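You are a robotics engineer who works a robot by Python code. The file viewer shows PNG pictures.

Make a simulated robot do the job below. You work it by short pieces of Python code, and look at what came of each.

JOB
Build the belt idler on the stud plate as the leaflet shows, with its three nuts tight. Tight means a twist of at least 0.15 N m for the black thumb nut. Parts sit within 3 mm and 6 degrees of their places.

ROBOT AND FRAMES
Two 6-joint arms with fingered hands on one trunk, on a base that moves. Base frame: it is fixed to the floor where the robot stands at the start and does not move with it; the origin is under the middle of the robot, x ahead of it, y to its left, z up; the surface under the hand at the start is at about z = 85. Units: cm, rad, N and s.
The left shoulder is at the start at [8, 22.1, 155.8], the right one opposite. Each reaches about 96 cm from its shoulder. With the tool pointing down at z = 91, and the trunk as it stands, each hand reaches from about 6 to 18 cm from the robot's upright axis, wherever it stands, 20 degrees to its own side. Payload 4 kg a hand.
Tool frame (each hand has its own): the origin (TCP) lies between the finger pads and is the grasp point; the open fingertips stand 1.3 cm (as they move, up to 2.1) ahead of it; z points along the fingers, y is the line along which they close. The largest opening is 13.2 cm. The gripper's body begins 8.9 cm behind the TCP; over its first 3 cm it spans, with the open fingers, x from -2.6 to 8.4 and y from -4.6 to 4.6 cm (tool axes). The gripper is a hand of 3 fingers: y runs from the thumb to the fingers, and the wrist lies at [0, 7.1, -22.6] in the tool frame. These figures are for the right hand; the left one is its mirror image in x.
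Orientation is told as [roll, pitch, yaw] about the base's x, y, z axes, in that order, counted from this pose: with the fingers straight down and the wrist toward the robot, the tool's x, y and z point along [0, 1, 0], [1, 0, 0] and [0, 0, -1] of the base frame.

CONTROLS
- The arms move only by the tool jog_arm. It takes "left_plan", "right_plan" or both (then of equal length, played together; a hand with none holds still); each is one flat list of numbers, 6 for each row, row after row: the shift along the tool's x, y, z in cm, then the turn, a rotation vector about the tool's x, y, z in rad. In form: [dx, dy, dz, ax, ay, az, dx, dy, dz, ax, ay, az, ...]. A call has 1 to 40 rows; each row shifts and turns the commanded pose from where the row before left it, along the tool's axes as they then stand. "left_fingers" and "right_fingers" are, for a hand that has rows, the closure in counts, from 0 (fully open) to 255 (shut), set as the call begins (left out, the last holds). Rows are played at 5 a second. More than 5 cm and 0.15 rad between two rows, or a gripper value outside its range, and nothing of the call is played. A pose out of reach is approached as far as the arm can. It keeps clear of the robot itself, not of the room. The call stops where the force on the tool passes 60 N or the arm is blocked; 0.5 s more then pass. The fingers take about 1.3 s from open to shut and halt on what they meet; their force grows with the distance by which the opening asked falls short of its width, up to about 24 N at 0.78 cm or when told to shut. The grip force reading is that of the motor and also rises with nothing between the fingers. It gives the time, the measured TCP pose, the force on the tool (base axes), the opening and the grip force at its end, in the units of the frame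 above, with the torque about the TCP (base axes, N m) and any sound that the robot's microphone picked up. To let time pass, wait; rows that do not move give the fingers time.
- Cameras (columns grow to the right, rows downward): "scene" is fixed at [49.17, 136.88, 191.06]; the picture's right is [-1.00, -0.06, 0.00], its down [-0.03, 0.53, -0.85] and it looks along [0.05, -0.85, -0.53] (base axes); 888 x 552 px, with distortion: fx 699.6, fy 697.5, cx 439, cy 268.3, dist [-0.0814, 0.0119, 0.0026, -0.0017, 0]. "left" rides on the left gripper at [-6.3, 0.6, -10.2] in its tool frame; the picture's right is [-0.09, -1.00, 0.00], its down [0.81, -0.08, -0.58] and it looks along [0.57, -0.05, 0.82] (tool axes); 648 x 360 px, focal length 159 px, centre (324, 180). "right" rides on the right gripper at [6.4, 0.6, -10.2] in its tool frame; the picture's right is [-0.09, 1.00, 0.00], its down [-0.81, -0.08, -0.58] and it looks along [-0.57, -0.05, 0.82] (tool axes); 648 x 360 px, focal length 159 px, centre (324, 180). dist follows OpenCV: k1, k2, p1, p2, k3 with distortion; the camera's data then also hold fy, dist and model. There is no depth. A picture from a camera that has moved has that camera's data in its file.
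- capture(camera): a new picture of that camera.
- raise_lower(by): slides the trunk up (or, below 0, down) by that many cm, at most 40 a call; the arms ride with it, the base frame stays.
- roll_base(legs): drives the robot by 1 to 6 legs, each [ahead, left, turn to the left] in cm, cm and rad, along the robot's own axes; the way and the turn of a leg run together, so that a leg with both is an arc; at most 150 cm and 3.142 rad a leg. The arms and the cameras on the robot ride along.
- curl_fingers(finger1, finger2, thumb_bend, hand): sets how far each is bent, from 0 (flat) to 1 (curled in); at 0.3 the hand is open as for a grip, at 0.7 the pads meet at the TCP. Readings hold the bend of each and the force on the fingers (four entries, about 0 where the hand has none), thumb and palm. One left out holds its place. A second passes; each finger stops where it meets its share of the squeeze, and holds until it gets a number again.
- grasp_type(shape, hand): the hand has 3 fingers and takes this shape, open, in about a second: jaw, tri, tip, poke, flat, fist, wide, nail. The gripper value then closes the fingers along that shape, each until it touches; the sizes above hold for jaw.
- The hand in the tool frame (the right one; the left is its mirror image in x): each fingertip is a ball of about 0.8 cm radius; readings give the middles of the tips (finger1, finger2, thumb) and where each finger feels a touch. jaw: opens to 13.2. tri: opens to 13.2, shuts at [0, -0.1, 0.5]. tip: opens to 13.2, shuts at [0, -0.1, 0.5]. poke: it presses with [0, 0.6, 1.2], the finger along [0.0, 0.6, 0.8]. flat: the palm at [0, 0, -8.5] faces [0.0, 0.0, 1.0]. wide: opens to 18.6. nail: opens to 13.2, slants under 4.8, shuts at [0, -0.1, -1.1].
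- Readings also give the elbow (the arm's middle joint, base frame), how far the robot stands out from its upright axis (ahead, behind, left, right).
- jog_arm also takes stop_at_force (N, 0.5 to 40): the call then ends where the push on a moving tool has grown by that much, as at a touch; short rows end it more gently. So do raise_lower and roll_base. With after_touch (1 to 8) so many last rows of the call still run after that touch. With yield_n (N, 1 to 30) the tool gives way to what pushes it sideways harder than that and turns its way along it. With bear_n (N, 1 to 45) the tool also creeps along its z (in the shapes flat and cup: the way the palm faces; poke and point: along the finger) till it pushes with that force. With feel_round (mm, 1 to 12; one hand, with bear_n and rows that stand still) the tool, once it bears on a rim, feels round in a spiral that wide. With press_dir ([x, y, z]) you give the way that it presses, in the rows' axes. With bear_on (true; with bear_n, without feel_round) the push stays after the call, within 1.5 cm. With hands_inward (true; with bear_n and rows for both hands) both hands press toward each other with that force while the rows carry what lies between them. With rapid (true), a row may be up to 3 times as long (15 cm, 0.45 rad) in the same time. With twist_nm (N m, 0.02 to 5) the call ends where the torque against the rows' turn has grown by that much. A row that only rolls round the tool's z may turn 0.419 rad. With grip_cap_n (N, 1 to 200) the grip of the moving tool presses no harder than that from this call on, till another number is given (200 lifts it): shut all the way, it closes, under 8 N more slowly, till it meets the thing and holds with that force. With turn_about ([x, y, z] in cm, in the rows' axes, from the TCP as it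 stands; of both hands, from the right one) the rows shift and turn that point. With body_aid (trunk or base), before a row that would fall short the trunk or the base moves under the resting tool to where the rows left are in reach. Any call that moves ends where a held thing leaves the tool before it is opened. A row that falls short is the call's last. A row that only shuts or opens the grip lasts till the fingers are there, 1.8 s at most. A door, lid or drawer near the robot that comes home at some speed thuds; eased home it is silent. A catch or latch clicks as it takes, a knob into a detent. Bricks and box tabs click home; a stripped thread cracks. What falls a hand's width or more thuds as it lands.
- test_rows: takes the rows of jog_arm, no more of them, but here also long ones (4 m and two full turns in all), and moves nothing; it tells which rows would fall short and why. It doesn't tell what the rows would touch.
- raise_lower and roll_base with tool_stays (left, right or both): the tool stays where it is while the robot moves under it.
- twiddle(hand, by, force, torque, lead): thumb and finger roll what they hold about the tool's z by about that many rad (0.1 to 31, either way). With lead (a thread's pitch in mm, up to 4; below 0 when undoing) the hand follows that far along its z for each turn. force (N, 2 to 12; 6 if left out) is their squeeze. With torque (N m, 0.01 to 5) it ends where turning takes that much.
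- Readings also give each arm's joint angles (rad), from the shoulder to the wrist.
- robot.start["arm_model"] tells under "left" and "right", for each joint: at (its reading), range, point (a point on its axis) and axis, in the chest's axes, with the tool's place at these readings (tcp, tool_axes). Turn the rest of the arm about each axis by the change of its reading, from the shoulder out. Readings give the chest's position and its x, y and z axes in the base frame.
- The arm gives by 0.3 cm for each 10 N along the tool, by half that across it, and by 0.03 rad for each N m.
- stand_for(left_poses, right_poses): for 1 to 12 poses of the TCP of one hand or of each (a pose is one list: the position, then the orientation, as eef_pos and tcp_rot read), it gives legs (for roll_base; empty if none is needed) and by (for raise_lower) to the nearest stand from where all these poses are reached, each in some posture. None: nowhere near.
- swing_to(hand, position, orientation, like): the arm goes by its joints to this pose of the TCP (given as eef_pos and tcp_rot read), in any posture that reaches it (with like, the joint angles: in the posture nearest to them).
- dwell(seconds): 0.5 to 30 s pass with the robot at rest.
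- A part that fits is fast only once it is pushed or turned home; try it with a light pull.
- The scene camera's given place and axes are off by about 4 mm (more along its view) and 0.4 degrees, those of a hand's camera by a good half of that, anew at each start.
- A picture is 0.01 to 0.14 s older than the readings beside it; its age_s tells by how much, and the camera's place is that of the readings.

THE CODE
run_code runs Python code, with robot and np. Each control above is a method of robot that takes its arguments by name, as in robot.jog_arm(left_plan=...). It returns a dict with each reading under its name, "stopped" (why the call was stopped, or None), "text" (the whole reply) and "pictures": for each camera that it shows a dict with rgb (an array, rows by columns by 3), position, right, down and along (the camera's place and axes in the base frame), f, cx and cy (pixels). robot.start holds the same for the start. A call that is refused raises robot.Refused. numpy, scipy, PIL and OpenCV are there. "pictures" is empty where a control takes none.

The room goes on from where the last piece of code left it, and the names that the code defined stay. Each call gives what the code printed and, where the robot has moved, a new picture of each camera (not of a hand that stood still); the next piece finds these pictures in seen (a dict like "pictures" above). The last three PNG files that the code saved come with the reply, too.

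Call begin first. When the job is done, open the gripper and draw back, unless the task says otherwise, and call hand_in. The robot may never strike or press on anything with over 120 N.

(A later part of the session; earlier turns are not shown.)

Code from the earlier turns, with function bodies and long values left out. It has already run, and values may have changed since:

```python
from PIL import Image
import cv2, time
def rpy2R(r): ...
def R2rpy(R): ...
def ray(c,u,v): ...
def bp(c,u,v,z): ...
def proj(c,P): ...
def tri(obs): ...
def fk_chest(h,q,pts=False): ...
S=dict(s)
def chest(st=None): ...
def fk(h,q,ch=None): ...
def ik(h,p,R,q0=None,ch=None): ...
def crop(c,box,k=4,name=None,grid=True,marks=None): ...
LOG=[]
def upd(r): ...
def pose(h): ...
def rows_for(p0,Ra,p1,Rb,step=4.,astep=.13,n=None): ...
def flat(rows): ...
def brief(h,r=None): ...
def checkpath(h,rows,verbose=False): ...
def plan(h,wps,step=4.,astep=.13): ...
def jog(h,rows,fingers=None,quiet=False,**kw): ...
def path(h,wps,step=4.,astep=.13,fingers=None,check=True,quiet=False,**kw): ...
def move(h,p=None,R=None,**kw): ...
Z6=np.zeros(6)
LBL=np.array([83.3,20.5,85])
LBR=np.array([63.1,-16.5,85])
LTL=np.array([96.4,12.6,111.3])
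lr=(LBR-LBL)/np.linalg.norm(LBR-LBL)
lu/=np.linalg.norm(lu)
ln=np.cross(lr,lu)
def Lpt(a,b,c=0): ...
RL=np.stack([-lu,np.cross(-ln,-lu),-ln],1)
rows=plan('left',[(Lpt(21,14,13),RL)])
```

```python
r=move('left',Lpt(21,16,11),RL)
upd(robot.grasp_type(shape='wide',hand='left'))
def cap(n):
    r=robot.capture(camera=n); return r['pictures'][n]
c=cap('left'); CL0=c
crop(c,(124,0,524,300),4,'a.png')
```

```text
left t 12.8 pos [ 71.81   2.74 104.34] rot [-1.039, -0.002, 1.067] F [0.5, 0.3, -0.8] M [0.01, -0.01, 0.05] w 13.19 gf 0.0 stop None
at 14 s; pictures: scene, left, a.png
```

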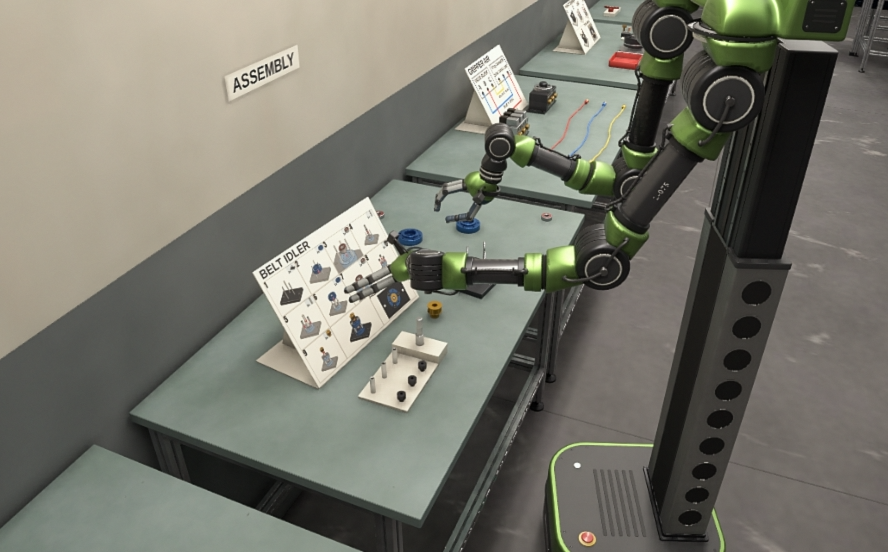

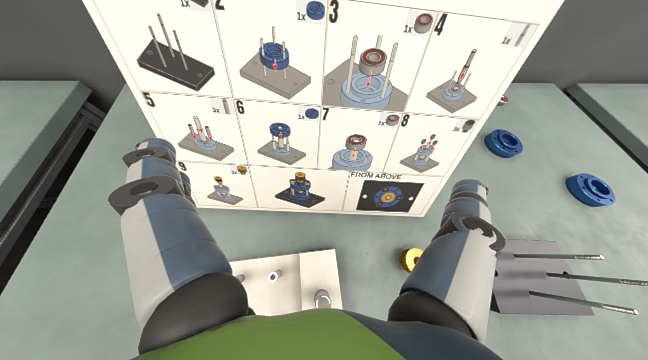

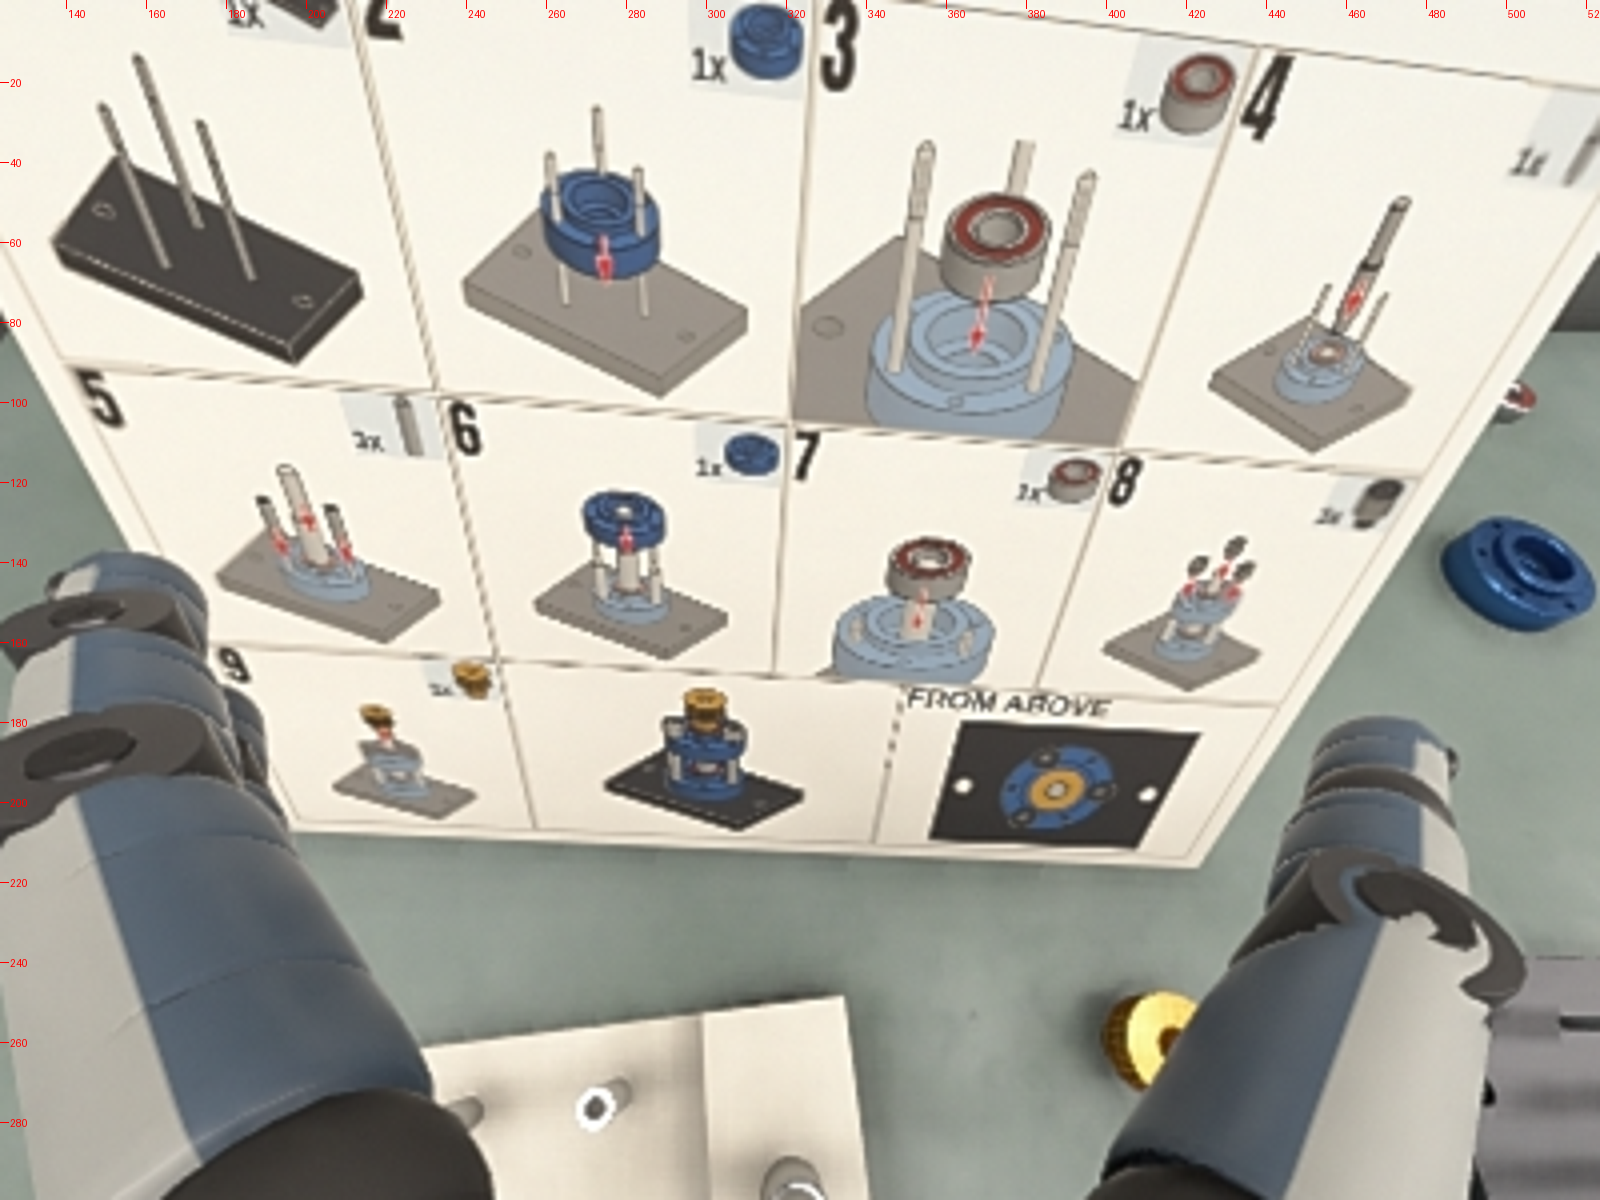

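```python
print(proj(CL0,[LBL,LBR]))
print(bp(CL0,423,216.5,85),bp(CL0,196,206.5,85))
def rect(c,a0,a1,b0,b1,k=40):
    A,B=np.meshgrid(np.arange(a0,a1,1/k),np.arange(b1,b0,-1/k))
    P=LBL+A.reshape(-1,1)*lr+B.reshape(-1,1)*lu
    uv=proj(c,P).astype(np.float32)
    return cv2.remap(c['rgb'],uv[:,0].reshape(A.shape),uv[:,1].reshape(A.shape),cv2.INTER_CUBIC)
LV={}
for a,b in ((12,18),(31,18),(31,10),(12,10)):
    r=move('left',Lpt(a,b,4),RL,stop_at_force=None) if False else move('left',Lpt(a,b,4),RL,step=3)
    LV[a,b]=cap('left')
Image.fromarray(np.hstack([rect(LV[12,18],0,21,17,29),rect(LV[31,18],21,42,17,29)])).save('a.png')
Image.fromarray(np.hstack([rect(LV[12,10],0,21,0,19),rect(LV[31,10],21,42,0,19)])).save('b.png')
```

```text
[[202.39 203.79]
 [423.21 217.14]]
[ 63.22 -16.55  85.  ] [83.25 21.58 85.  ]
Traceback (most recent call last):
  File "code11", line 11, in <module>
    r=move('left',Lpt(a,b,4),RL,stop_at_force=None) if False else move('left',Lpt(a,b,4),RL,step=3)
                                                                  ~~~~^^^^^^^^^^^^^^^^^^^^^^^^^^^^^
  File "code5", line 48, in move
    def move(h,p=None,R=None,**kw): return path(h,[(p,R)],**kw)
                                           ~~~~^^^^^^^^^^^^^^^^
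  File "code5", line 43, in path
    if e>0.7: raise Exception('path out of reach e=%s m=%s q=%s'%(e,m,q))
              ^^^^^^^^^^^^^^^^^^^^^^^^^^^^^^^^^^^^^^^^^^^^^^^^^^^^^^^^^^^
Exception: path out of reach e=1.51 m=0.18 q=[ 0.    0.86  0.    0.21  1.33 -1.09 -0.02]
at 14 s; pictures: none, as the robot has not moved
```

```python
r=upd(robot.raise_lower(by=-7,tool_stays='both')); brief('left');brief('right'); print(S['chest position'],S['right_joint angles'])
for a,b in ((12,18),(31,18),(31,10),(12,10)):
    r=move('left',Lpt(a,b,4),RL,step=3)
    LV[a,b]=cap('left')
Image.fromarray(np.hstack([rect(LV[12,18],0,21,17,29),rect(LV[31,18],21,42,17,29)])).save('a.png')
Image.fromarray(np.hstack([rect(LV[12,10],0,21,0,19),rect(LV[31,10],21,42,0,19)])).save('b.png')
```

```text
left t 15.3 pos [ 71.85   2.79 104.36] rot [-1.04, -0.001, 1.066] F [-0.3, 0.0, -0.2] M [0.0, -0.01, 0.01] w 18.6 gf 0.0 stop None
right t 15.3 pos [ 56.67 -22.06 108.31] rot [-0.001, -0.9, 0.002] F [0.3, 0.1, 0.0] M [-0.02, 0.0, 0.03] w 2.83 gf 0.0 stop None
[0.29, -0.01, 149.1] [-0.005, 0.026, 0.0, 2.145, -0.002, -1.967, 0.003]
left t 16.8 pos [ 82.16   7.57 102.61] rot [-1.043, -0.001, 1.074] F [1.0, 0.4, 0.1] M [0.01, -0.02, 0.02] w 18.6 gf 0.1 stop None
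left t 18.8 pos [ 73.42  -9.54 102.63] rot [-1.044, 0.002, 1.076] F [0.3, 0.5, 0.5] M [0.02, 0.0, 0.02] w 18.6 gf 0.1 stop None
left t 20.1 pos [69.82 -7.29 95.63] rot [-1.049, -0.002, 1.068] F [0.6, -0.2, 0.5] M [0.0, -0.02, -0.04] w 18.6 gf 0.0 stop None
left t 22.2 pos [78.93  9.27 95.57] rot [-1.045, 0.006, 1.072] F [0.6, 0.2, -0.1] M [-0.01, -0.01, -0.01] w 18.6 gf 0.0 stop None
at 22 s; pictures: scene, left, a.png, b.png
```

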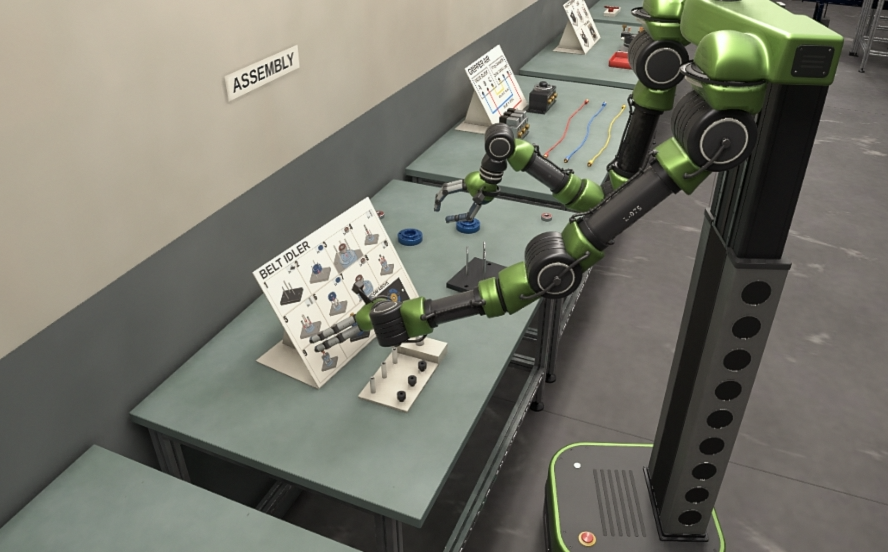

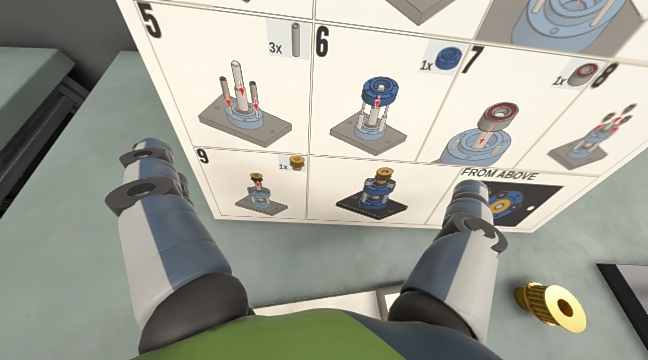

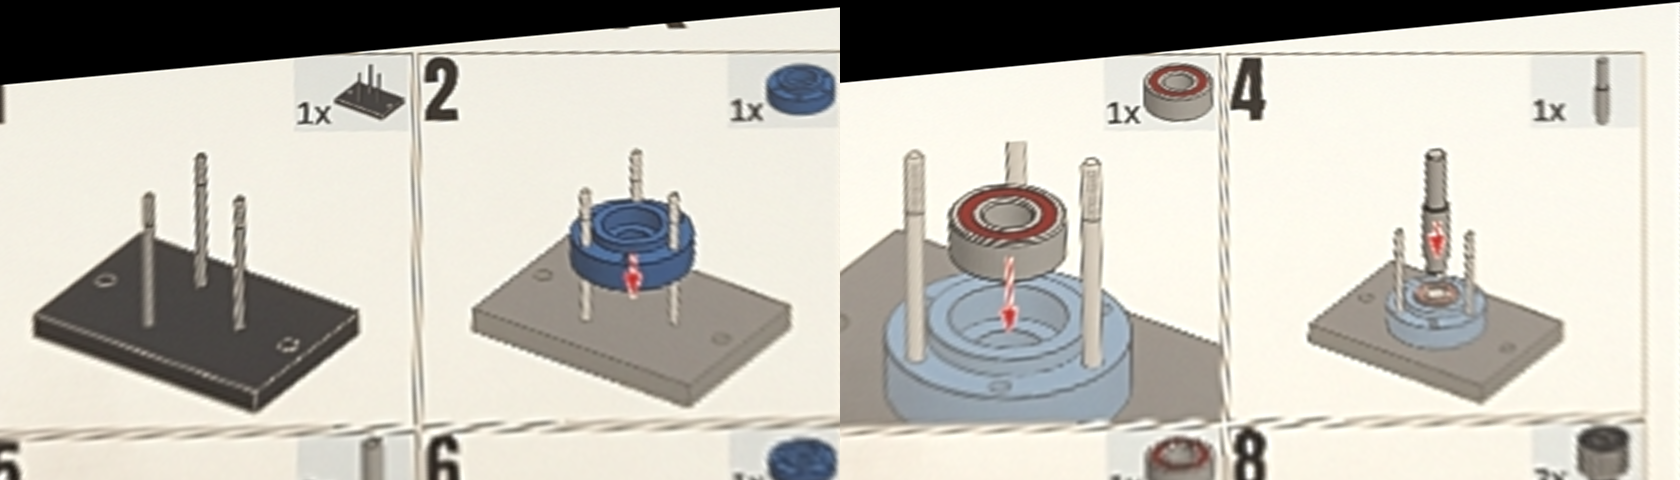

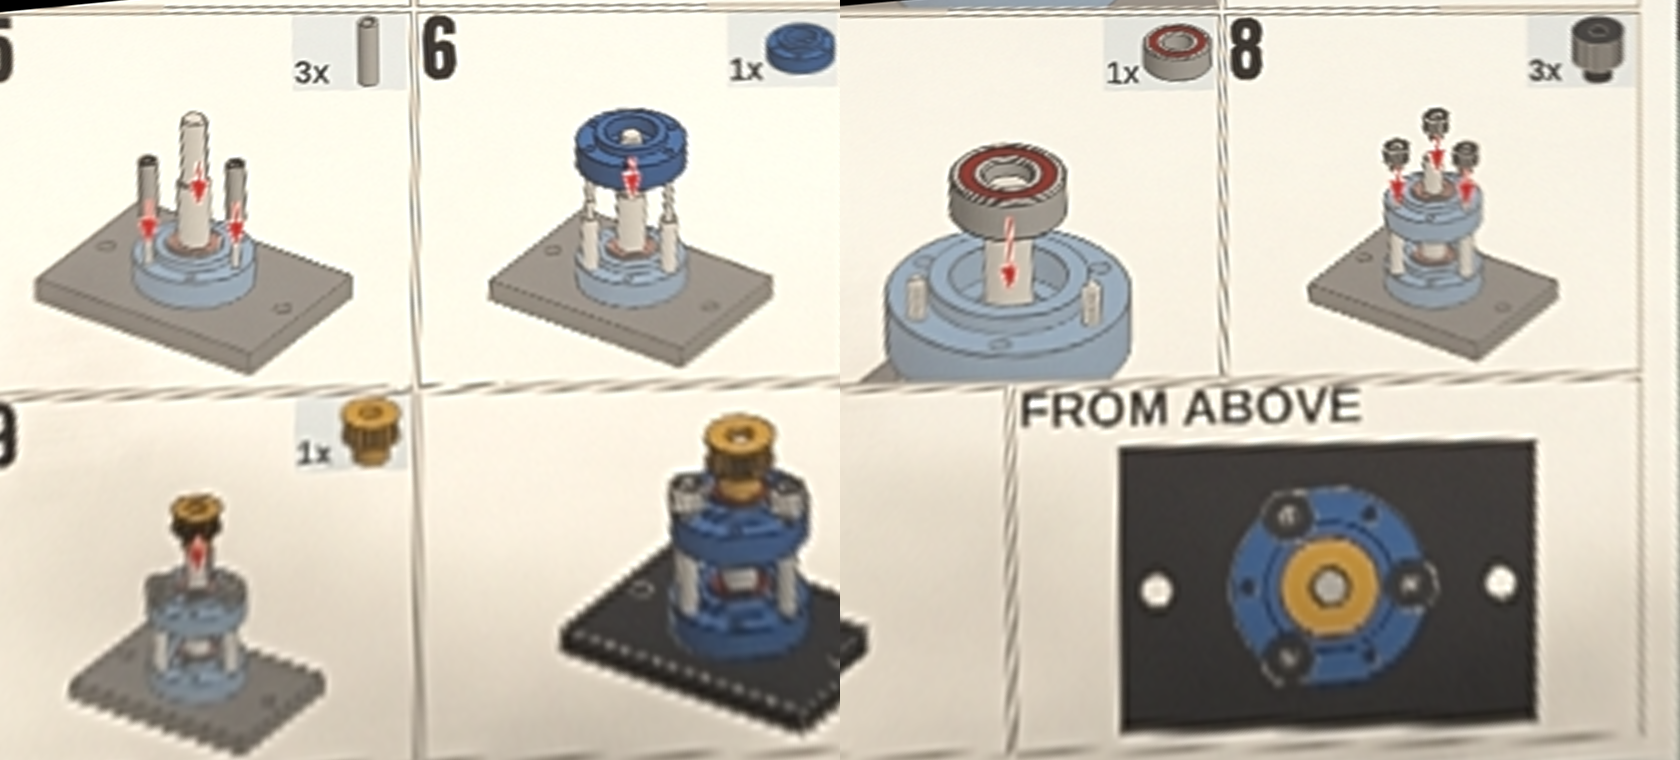

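```python
def D(yaw,roll=0,pitch=0): return rpy2R([roll,pitch,np.radians(yaw)])
r=move('left',Lpt(12,19,12),RL)
r=upd(robot.raise_lower(by=8,tool_stays='both')); print(S['chest position'])
rows=plan('left',[([60,16,106],D(-120))]); print(checkpath('left',rows,True))
rows2=plan('right',[([50,-30,108],D(120))]); print(checkpath('right',rows2,True))
```

```text
left t 23.5 pos [ 77.19  10.3  107.38] rot [-1.04, -0.01, 1.077] F [0.5, 0.0, 0.6] M [0.01, -0.01, 0.0] w 18.6 gf 0.0 stop None
[0.29, -0.06, 156.85]
[ 76.53  10.52 107.32] [ 0.06  0.46  0.    1.03  1.22 -1.23  0.45] 0.0 0.78
[ 75.84  10.75 107.26] [ 0.04  0.4   0.    1.12  1.24 -1.13  0.55] 0.0 0.87
[ 75.15  10.98 107.21] [ 0.02  0.34  0.    1.2   1.25 -1.03  0.65] 0.0 0.97
[ 74.46  11.2  107.15] [-0.    0.29  0.    1.26  1.25 -0.93  0.76] 0.0 1.08
[ 73.78  11.43 107.1 ] [-0.03  0.25  0.    1.32  1.23 -0.81  0.87] 0.0 1.19
[ 73.09  11.66 107.04] [-0.06  0.21  0.    1.37  1.2  -0.7   1.  ] 0.0 1.19
[ 72.4   11.89 106.99] [-0.09  0.18  0.    1.42  1.12 -0.59  1.15] 0.0 1.15
[ 71.71  12.12 106.93] [-0.12  0.16  0.    1.46  1.   -0.48  1.36] 0.0 1.11
[ 71.02  12.35 106.88] [-0.15  0.14  0.    1.49  0.79 -0.39  1.64] 0.0 1.08
[ 70.33  12.57 106.82] [-0.19  0.13  0.    1.51  0.47 -0.33  2.03] 0.0 0.97
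[ 69.64  12.8  106.77] [-0.22  0.13  0.    1.53  0.08 -0.32  2.5 ] 0.0 0.5
[ 68.95  13.03 106.71] [-0.25  0.13  0.    1.55 -0.26 -0.37  2.91] 0.0 0.09
[ 68.27  13.26 106.66] [-0.24  0.13  0.    1.58 -0.3  -0.45  3.02] 1.05 -0.02
[ 67.58  13.49 106.6 ] [-0.22  0.13  0.    1.61 -0.24 -0.52  3.02] 2.71 -0.02
[ 66.89  13.72 106.55] [-0.19  0.13  0.    1.63 -0.17 -0.59  3.02] 4.43 -0.02
[ 66.2   13.94 106.49] [-0.16  0.13  0.    1.66 -0.11 -0.64  3.02] 6.19 -0.02
[ 65.51  14.17 106.44] [-0.13  0.13  0.    1.67 -0.05 -0.69  3.02] 7.99 -0.02
[ 64.82  14.4  106.38] [-0.09  0.12  0.    1.69  0.01 -0.72  3.02] 9.82 -0.02
[ 64.13  14.63 106.33] [-0.06  0.11  0.    1.7   0.07 -0.75  3.02] 11.66 -0.02
[ 63.44  14.86 106.27] [-0.02  0.1   0.    1.71  0.14 -0.76  3.02] 13.5 -0.02
[ 62.76  15.09 106.22] [ 0.03  0.08  0.    1.71  0.21 -0.76  3.02] 15.33 -0.02
[ 62.07  15.31 106.16] [ 0.07  0.05  0.    1.71  0.3  -0.74  3.02] 17.14 -0.02
[ 61.38  15.54 106.11] [ 0.12  0.02  0.    1.71  0.39 -0.7   3.02] 18.91 -0.02
[ 60.69  15.77 106.05] [ 0.17 -0.02  0.    1.7   0.51 -0.63  3.02] 20.61 -0.02
[ 60.  16. 106.] [ 0.21 -0.07  0.    1.68  0.63 -0.54  3.02] 22.22 -0.02
(np.float64(22.22), np.float64(-0.02), array([ 0.21, -0.07,  0.  ,  1.68,  0.63, -0.54,  3.02]))
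[ 56.37 -22.41 108.04] [ 0.02 -0.03  0.    1.97 -0.03 -1.77 -0.15] 0.0 0.24
[ 55.97 -22.89 108.04] [ 0.04 -0.02  0.    1.97 -0.07 -1.8  -0.3 ] 0.0 0.21
[ 55.58 -23.36 108.03] [ 0.06 -0.01  0.    1.96 -0.1  -1.83 -0.45] 0.0 0.18
[ 55.18 -23.84 108.03] [ 0.07  0.01  0.    1.96 -0.15 -1.85 -0.6 ] 0.0 0.16
[ 54.78 -24.31 108.03] [ 0.08  0.02  0.    1.96 -0.19 -1.86 -0.74] 0.0 0.15
[ 54.38 -24.78 108.03] [ 0.09  0.03  0.    1.95 -0.24 -1.87 -0.89] 0.0 0.14
[ 53.98 -25.26 108.02] [ 0.09  0.05  0.    1.95 -0.28 -1.87 -1.03] 0.0 0.14
[ 53.58 -25.73 108.02] [ 0.1   0.06  0.    1.94 -0.33 -1.86 -1.17] 0.0 0.15
[ 53.19 -26.21 108.02] [ 0.1   0.07  0.    1.94 -0.37 -1.84 -1.3 ] 0.0 0.16
[ 52.79 -26.68 108.02] [ 0.09  0.08  0.    1.93 -0.41 -1.82 -1.43] 0.0 0.18
[ 52.39 -27.16 108.01] [ 0.09  0.08  0.    1.93 -0.44 -1.8  -1.56] 0.0 0.21
[ 51.99 -27.63 108.01] [ 0.09  0.09  0.    1.93 -0.48 -1.77 -1.69] 0.0 0.24
[ 51.59 -28.1  108.01] [ 0.08  0.09  0.    1.93 -0.5  -1.74 -1.81] 0.0 0.27
[ 51.19 -28.58 108.01] [ 0.07  0.08  0.    1.93 -0.53 -1.7  -1.93] 0.0 0.31
[ 50.8  -29.05 108.  ] [ 0.06  0.08  0.    1.93 -0.55 -1.66 -2.04] 0.0 0.35
[ 50.4  -29.53 108.  ] [ 0.05  0.07  0.    1.93 -0.56 -1.62 -2.16] 0.0 0.39
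[ 50. -30. 108.] [ 0.04  0.06  0.    1.94 -0.57 -1.58 -2.27] 0.0 0.43
(np.float64(0.0), np.float64(0.14), array([ 0.04,  0.06,  0.  ,  1.94, -0.57, -1.58, -2.27]))
at 25 s; pictures: scene, left
```

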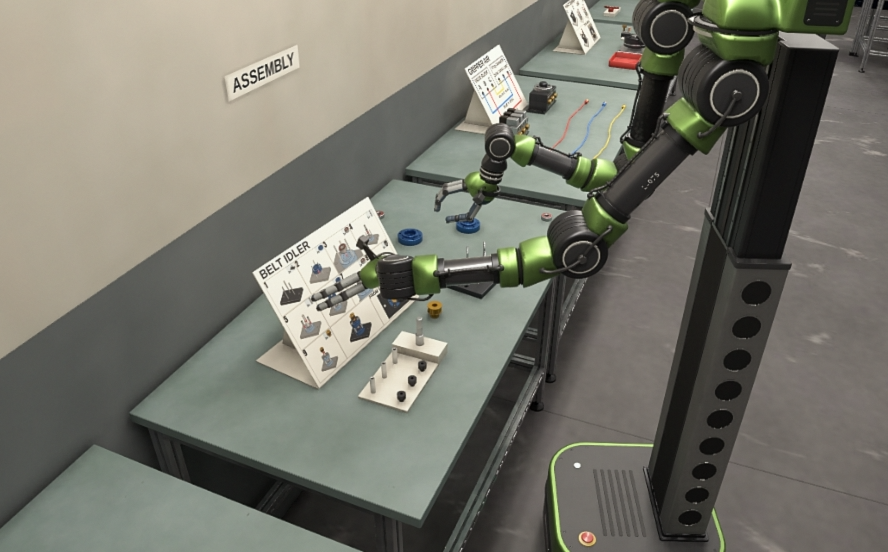

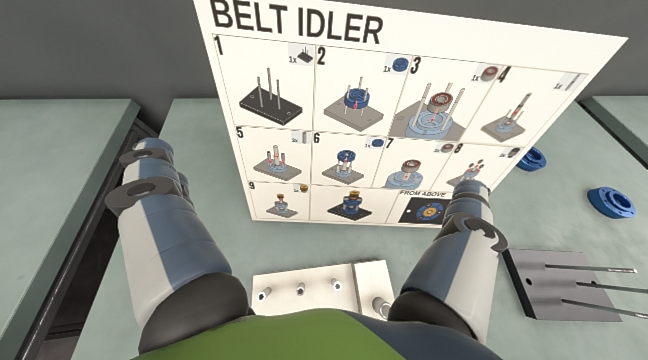

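```python
upd(robot.grasp_type(shape='jaw',hand='left'))
path('left',[([57,22,108],[0,-.9,0]),([58,18,105],D(-120))])
path('right',[([50,-30,108],D(120))],fingers=0)
print(S['left_joint angles'],S['right_joint angles'])
```

```text
left t 32.4 pos [ 57.9   17.97 105.04] rot [0.0, -0.003, -2.094] F [0.8, 0.0, 0.7] M [-0.03, -0.02, 0.02] w 13.21 gf 0.1 stop None
right t 36.4 pos [ 50.11 -30.03 107.99] rot [0.002, 0.0, 2.096] F [-0.3, -0.3, -0.1] M [0.02, -0.02, -0.01] w 13.07 gf 0.0 stop None
[-0.216, 0.258, 0.0, 1.6, -0.656, -1.602, -1.986] [0.045, 0.051, 0.0, 1.958, -0.572, -1.581, -2.276]
at 36 s; pictures: scene, right, left
```

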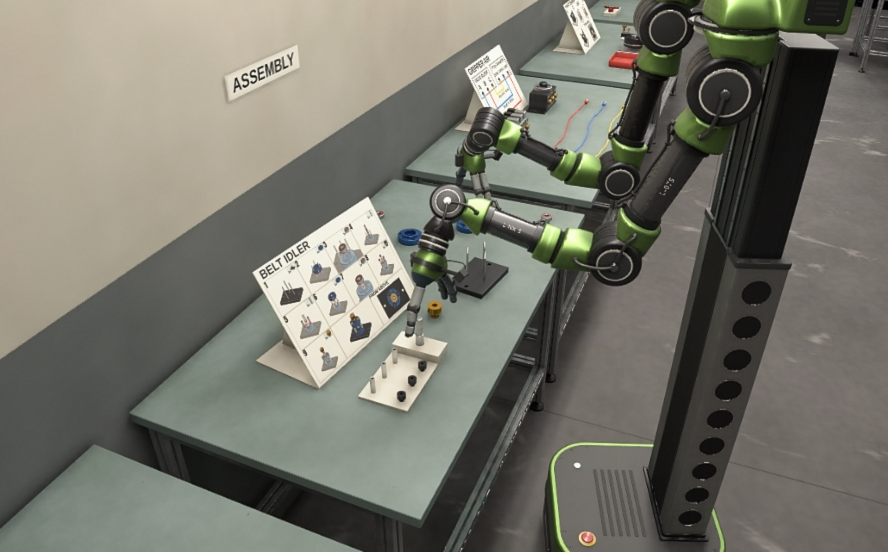

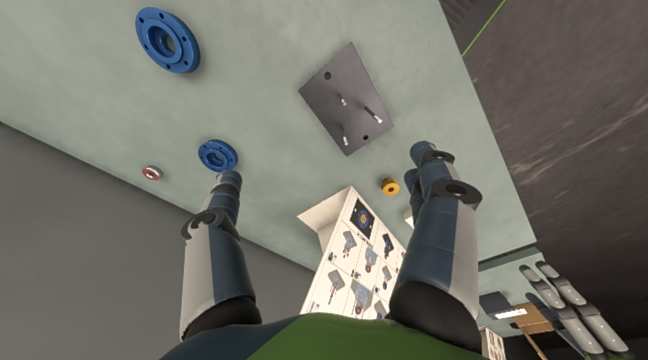

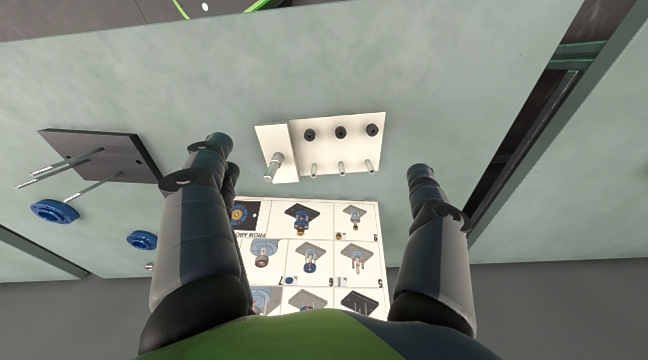

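```python
def snap(h):
    r=robot.capture(camera=h); c=dict(r['pictures'][h])
    if h+'_eef_pos' in r: upd(r)
    if h!='scene':
        c['tp'],c['tR']=pose(h); c['hand']=h
    return c
r=robot.capture(camera='right'); print(r.keys())
c=snap('right'); p,R=pose('right')
print(R.T@(c['position']-p),R.T@c['right'],R.T@c['down'],R.T@c['along'])
VA=[]
for p,yaw in (([48,-27,100],150),([48,-27,100],110),([48,-27,100],80),([43,-30,100],110),([52,-33,100],110),([50,-20,100],130)):
    try:
        move('right',p,D(yaw)); robot.dwell(seconds=.5); VA.append(snap('right'))
    except Exception as e: print(e)
def mosaic(ims,nc,name):
    w=max(i.size[0] for i in ims);h=max(i.size[1] for i in ims)
    M=Image.new('RGB',(w*nc,h*((len(ims)+nc-1)//nc)))
    for k,i in enumerate(ims): M.paste(i,((k%nc)*w,(k//nc)*h))
    M.save(name)
mosaic([Image.fromarray(c['rgb']) for c in VA],2,'a.png')
```

```text
dict_keys(['stopped', 'text', 'taken', 'pictures'])
[  6.42   0.56 -10.18] [-0.09  1.   -0.  ] [-0.81 -0.08 -0.58] [-0.57 -0.05  0.82]
right t 37.9 pos [ 47.9  -26.98 100.17] rot [-0.002, 0.0, 2.615] F [0.0, -0.1, -1.0] M [-0.01, 0.03, 0.03] w 13.07 gf 0.0 stop None
right t 40.2 pos [ 47.9  -27.    99.92] rot [-0.003, 0.002, 1.921] F [0.0, -0.2, -0.3] M [0.02, 0.03, 0.0] w 13.07 gf 0.2 stop None
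right t 42.2 pos [ 47.97 -26.91 100.23] rot [0.001, 0.0, 1.397] F [0.5, 0.0, -0.2] M [-0.02, 0.01, 0.02] w 13.07 gf 0.1 stop None
right t 44.4 pos [ 43.1  -30.17  99.71] rot [0.005, 0.0, 1.918] F [0.8, -0.8, -0.4] M [0.01, -0.01, 0.01] w 13.07 gf 0.1 stop None
right t 46.1 pos [ 51.92 -33.2   99.92] rot [-0.007, -0.006, 1.918] F [-0.1, 0.1, 0.7] M [-0.01, 0.0, 0.04] w 13.07 gf 0.1 stop None
right t 47.9 pos [ 50.04 -19.58 100.13] rot [0.001, 0.003, 2.271] F [-0.4, 0.6, 0.5] M [-0.03, 0.0, 0.0] w 13.07 gf 0.1 stop None
at 48 s; pictures: scene, right, a.png
```

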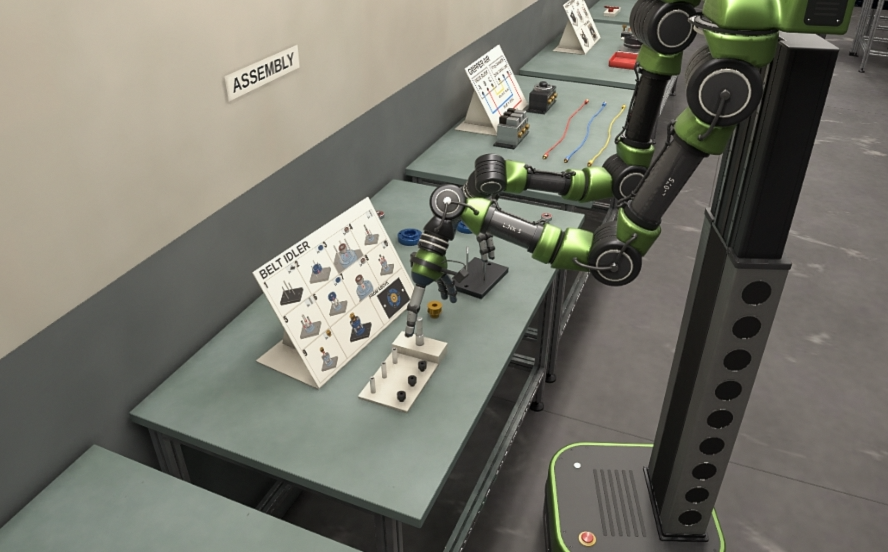

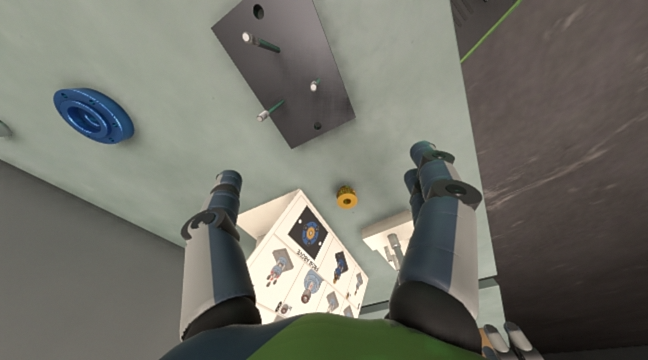

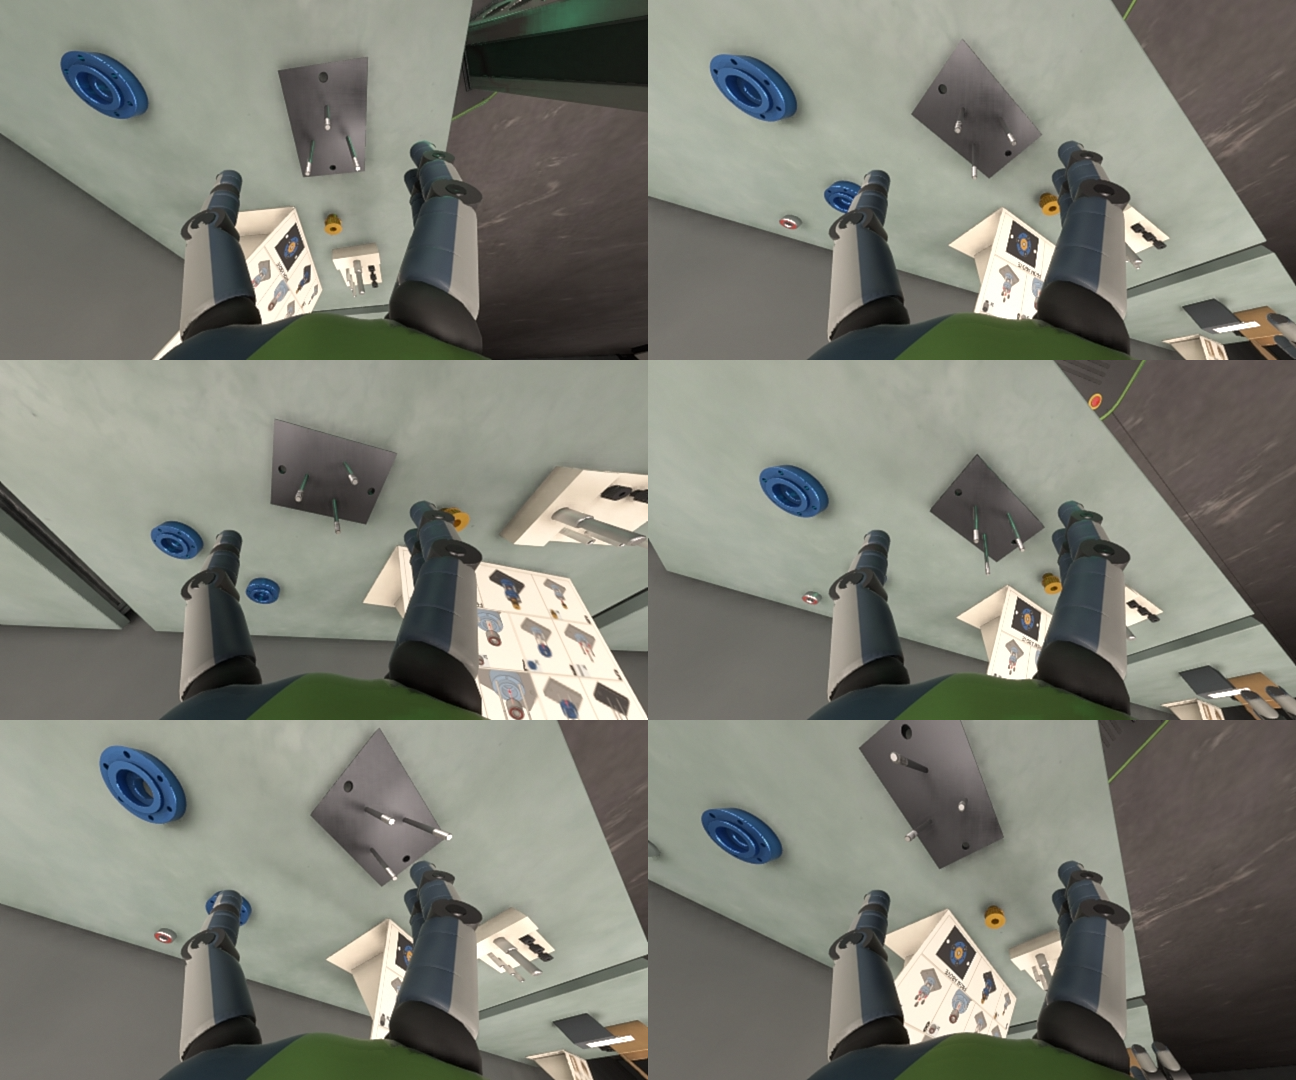

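```python
for c in VA:
    p,R=c['tp'],c['tR']
    print(p,np.round(R.T@(c['position']-p),3),np.round(R.T@c['right'],4).tolist(),np.round(R.T@c['along'],4).tolist(),c['position'])
for i in range(4):
    r=upd(robot.dwell(seconds=.5)); c=snap('right'); print(r['right_eef_pos'],r['right_tcp_rot'],r['right_joint angles'],r['chest position'],c['position'],fk('right',r['right_joint angles'])[0])
for i in range(5):
    r=jog('right',[Z6],quiet=True); c=snap('right'); print(r['right_eef_pos'],r['right_tcp_rot'],r['right_joint angles'],r['chest position'],c['position'],fk('right',r['right_joint angles'])[0])
```

```text
[ 47.9  -26.98 100.17] [  6.37   0.61 -10.11] [-0.091, 0.9959, -0.0008] [-0.5744, -0.0518, 0.817] [ 44.16 -32.2  110.27]
[ 47.9  -27.    99.92] [  6.29   0.48 -10.22] [-0.0947, 0.9955, 0.0003] [-0.5687, -0.0543, 0.8207] [ 41.79 -28.7  110.12]
[ 47.97 -26.91 100.23] [ 6.23  0.51 -9.99] [-0.0932, 0.9956, -0.0005] [-0.5712, -0.0531, 0.8191] [ 41.93 -25.33 110.23]
[ 43.1  -30.17  99.71] [  6.42   0.52 -10.19] [-0.0935, 0.9956, 0.0001] [-0.5743, -0.0541, 0.8168] [ 36.94 -31.85 109.93]
[ 51.92 -33.2   99.92] [  6.35   0.61 -10.19] [-0.0937, 0.9955, 0.0015] [-0.5712, -0.0551, 0.8189] [ 45.7  -34.87 110.07]
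[ 50.04 -19.58 100.13] [  6.22   0.43 -10.18] [-0.0924, 0.9958, -0.0007] [-0.574, -0.0526, 0.8172] [ 44.99 -23.23 110.31]
[50.05, -19.59, 100.12] [-0.001, 0.001, 2.271] [-0.211, 0.002, 0.0, 1.778, -0.613, -1.429, -2.082] [0.38, 0.05, 156.88] [ 44.99 -23.24 110.3 ] [ 49.86 -19.5  100.34]
[50.05, -19.59, 100.12] [-0.001, 0.001, 2.271] [-0.211, 0.002, 0.0, 1.778, -0.613, -1.429, -2.082] [0.38, 0.05, 156.88] [ 44.99 -23.24 110.3 ] [ 49.86 -19.5  100.34]
[50.05, -19.59, 100.12] [-0.001, 0.001, 2.271] [-0.211, 0.002, 0.0, 1.778, -0.613, -1.429, -2.082] [0.38, 0.05, 156.88] [ 44.99 -23.24 110.3 ] [ 49.86 -19.5  100.34]
[50.05, -19.59, 100.12] [-0.001, 0.001, 2.271] [-0.211, 0.002, 0.0, 1.778, -0.613, -1.429, -2.082] [0.38, 0.05, 156.88] [ 44.99 -23.24 110.3 ] [ 49.86 -19.5  100.34]
[50.05, -19.59, 100.12] [-0.001, 0.001, 2.271] [-0.211, 0.002, 0.0, 1.778, -0.613, -1.429, -2.082] [0.38, 0.05, 156.88] [ 44.99 -23.24 110.3 ] [ 49.86 -19.5  100.34]
[50.05, -19.59, 100.12] [-0.001, 0.001, 2.271] [-0.211, 0.002, 0.0, 1.778, -0.613, -1.429, -2.082] [0.38, 0.05, 156.88] [ 44.99 -23.24 110.3 ] [ 49.86 -19.5  100.34]
[50.05, -19.59, 100.12] [-0.001, 0.001, 2.271] [-0.211, 0.002, 0.0, 1.778, -0.613, -1.429, -2.082] [0.38, 0.05, 156.88] [ 44.99 -23.24 110.3 ] [ 49.86 -19.5  100.34]
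[50.05, -19.59, 100.12] [-0.001, 0.001, 2.271] [-0.211, 0.002, 0.0, 1.778, -0.613, -1.429, -2.082] [0.38, 0.05, 156.88] [ 44.99 -23.24 110.3 ] [ 49.86 -19.5  100.34]
[50.05, -19.59, 100.12] [-0.001, 0.001, 2.271] [-0.211, 0.002, 0.0, 1.778, -0.613, -1.429, -2.082] [0.38, 0.05, 156.88] [ 44.99 -23.24 110.3 ] [ 49.86 -19.5  100.34]
at 52 s; pictures: scene
```

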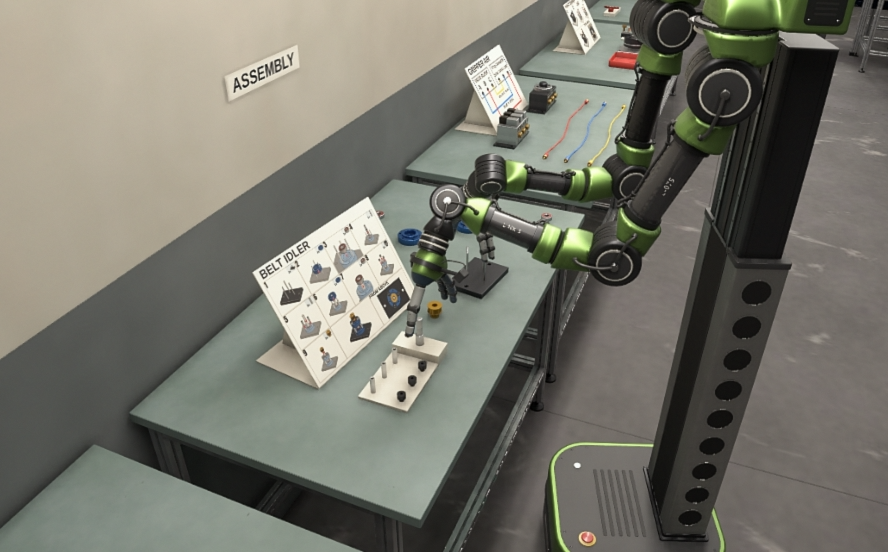

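```python
crop(VA[0],(265,45,385,190),8,'a.png')
crop(VA[2],(260,50,405,185),8,'b.png')
crop(VA[4],(300,0,465,175),7,'c.png')
```

```text
at 52 s; pictures: a.png, b.png, c.png
```

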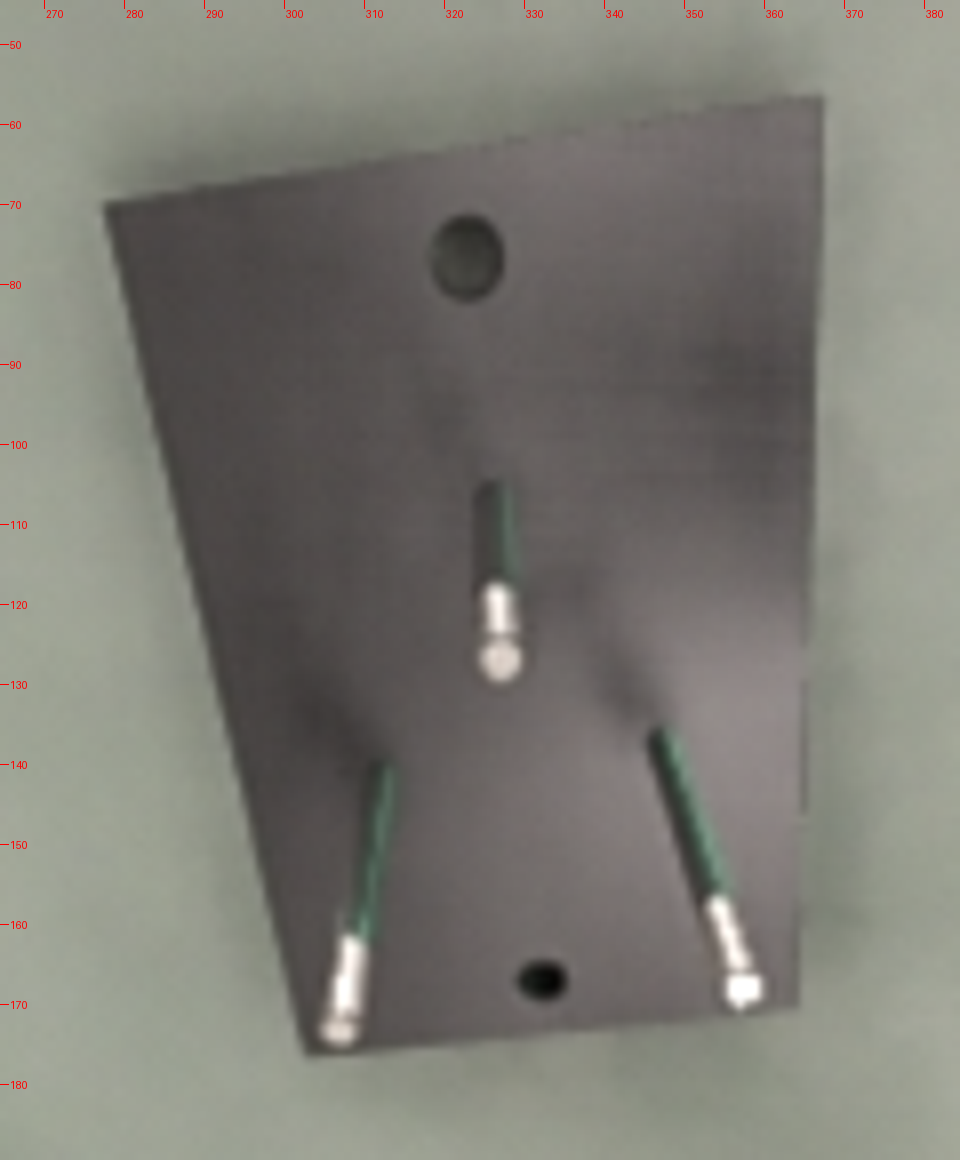

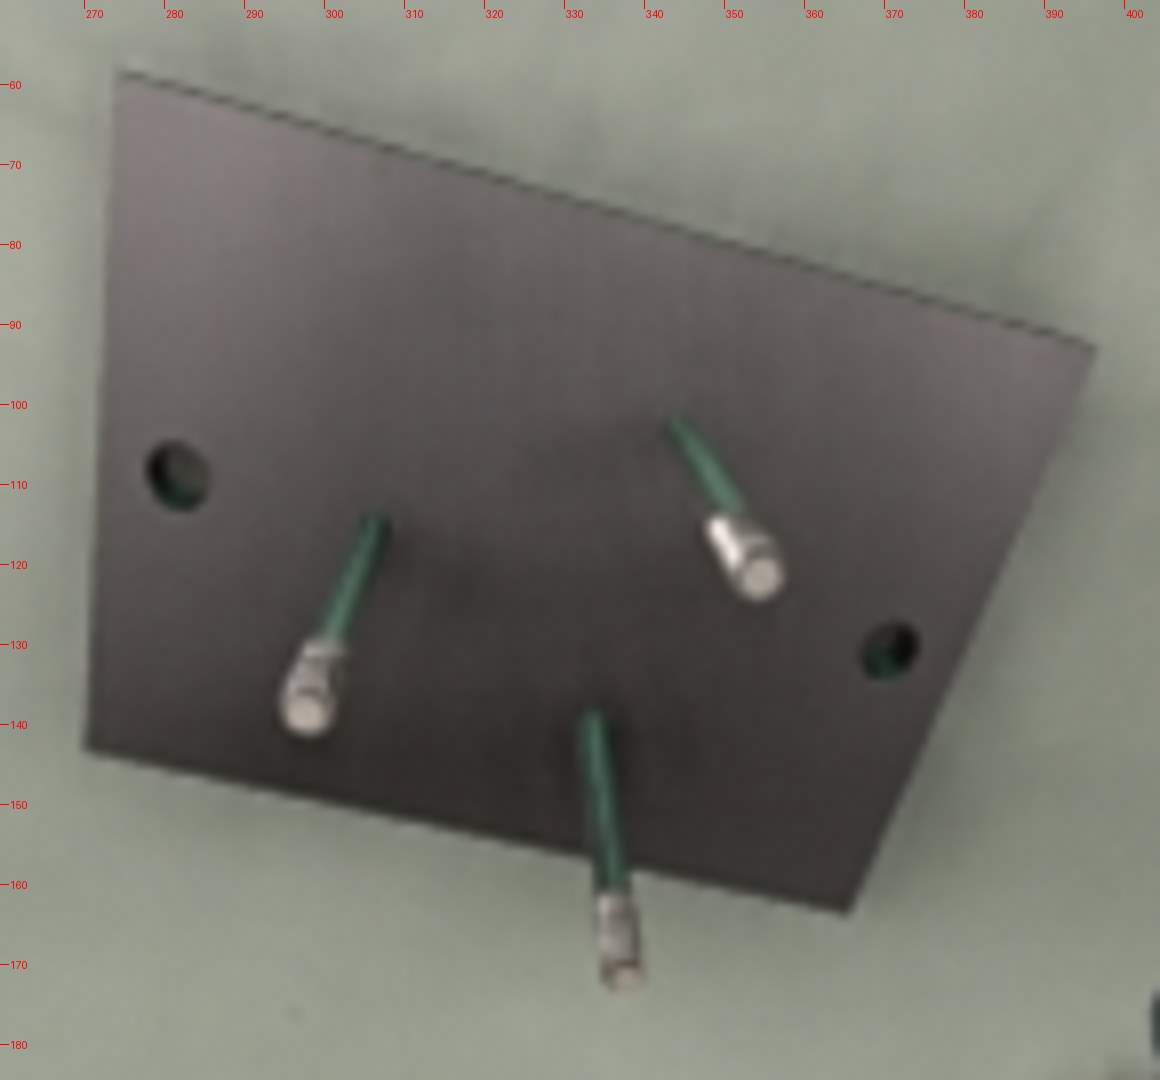

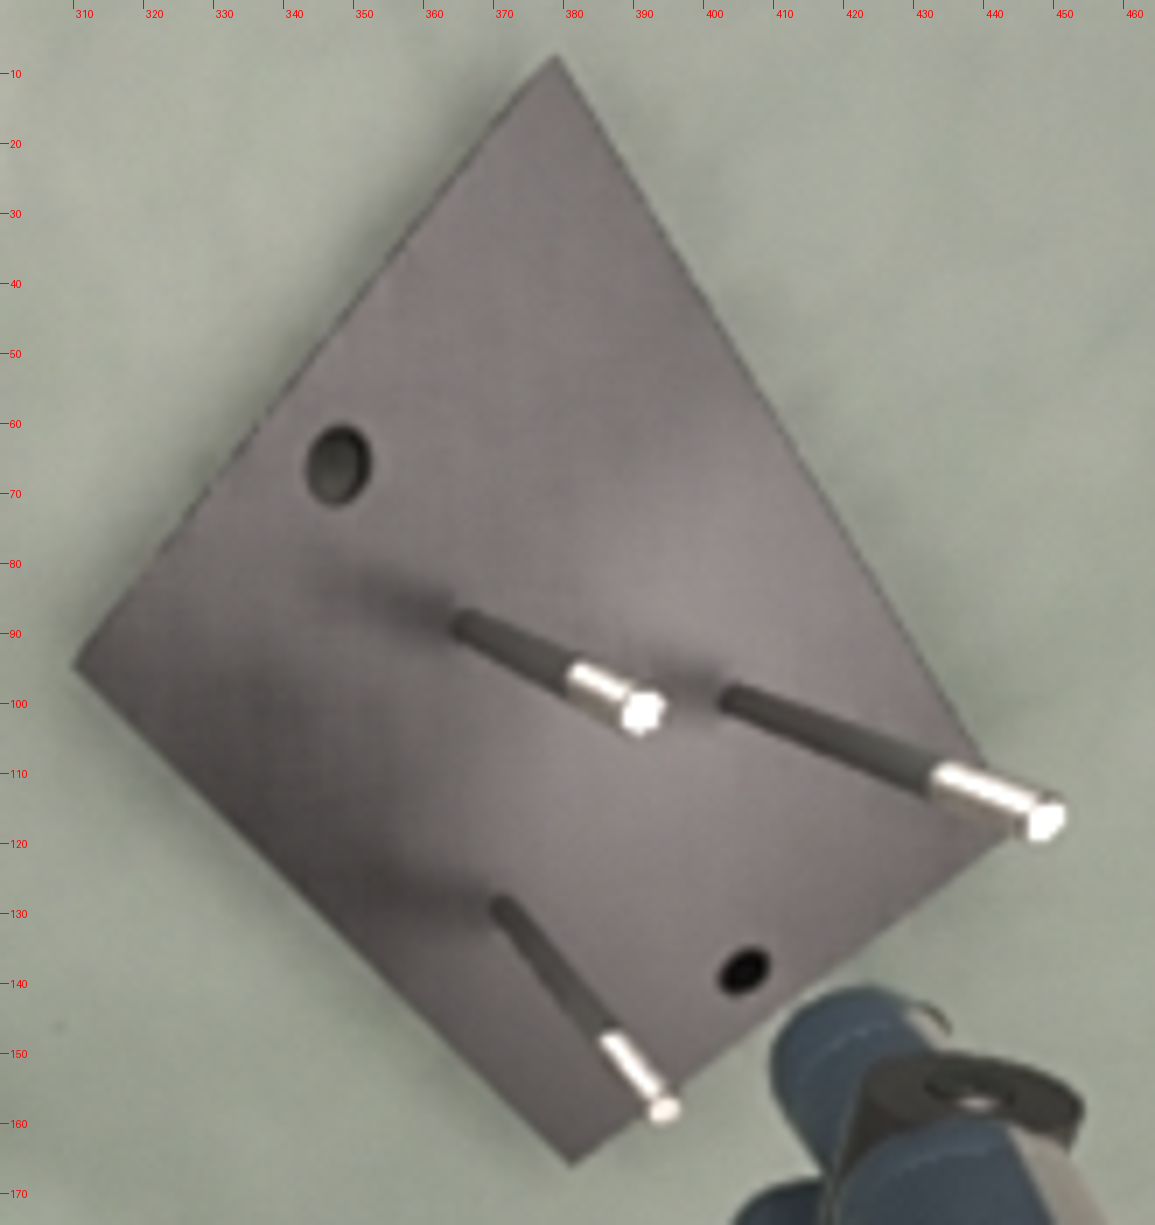

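```python
pk={0:dict(A=(277.5,69.9),B=(367.5,56.4),C=(364.4,170.1),D=(302.6,176.6),h1=(322.9,76.8),h2=(332.4,167.0),s1=(327,127),s2=(357.4,168),s3=(307,173.4)),
2:dict(B=(273.9,58.3),C=(396.8,92.9),D=(365.8,163.8),A=(270,143.3),h1=(281.6,108.9),h2=(370.8,130.9),s1=(298,138.6),s2=(354.5,121.4),s3=(337.5,171.6)),
4:dict(B=(378.9,7.2),A=(309.9,94.5),D=(381.2,166.2),h1=(347.9,65.9),h2=(405.8,138.2),s1=(391.4,101.2),s2=(448.8,116.6),s3=(394.2,157.9))}
T={}
for n in pk[0]:
    p,e=tri([(VA[i],*pk[i][n]) for i in pk if n in pk[i]]); T[n]=p; print(n,p,np.round(e,2))
for a,b in ('AB','BC','CD','DA',('h1','h2'),('s1','s2'),('s2','s3'),('s1','s3')): print(a,b,np.linalg.norm(T[a]-T[b]))
```

```text
A [ 48.8  -35.52  87.27] [0.37 0.15 0.27]
B [ 39.57 -30.47  87.38] [0.34 0.13 0.26]
C [ 46.61 -17.49  88.54] [0.06 0.06]
D [ 56.22 -21.97  87.22] [0.32 0.13 0.24]
h1 [ 44.8  -31.84  87.29] [0.37 0.16 0.27]
h2 [ 50.88 -20.66  87.36] [0.32 0.12 0.24]
s1 [ 46.41 -28.87  96.23] [0.31 0.13 0.23]
s2 [ 46.25 -23.7   96.31] [0.28 0.13 0.22]
s3 [ 50.84 -26.17  96.25] [0.33 0.16 0.24]
A B 10.532020656178139
B C 14.80695881240771
C D 10.68674826313782
D A 15.450239259955218
h1 h2 12.729319166404478
s1 s2 5.169082359278961
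s2 s3 5.216222209110006
s1 s3 5.1889374109615325
at 52 s; pictures: none, as the robot has not moved
```

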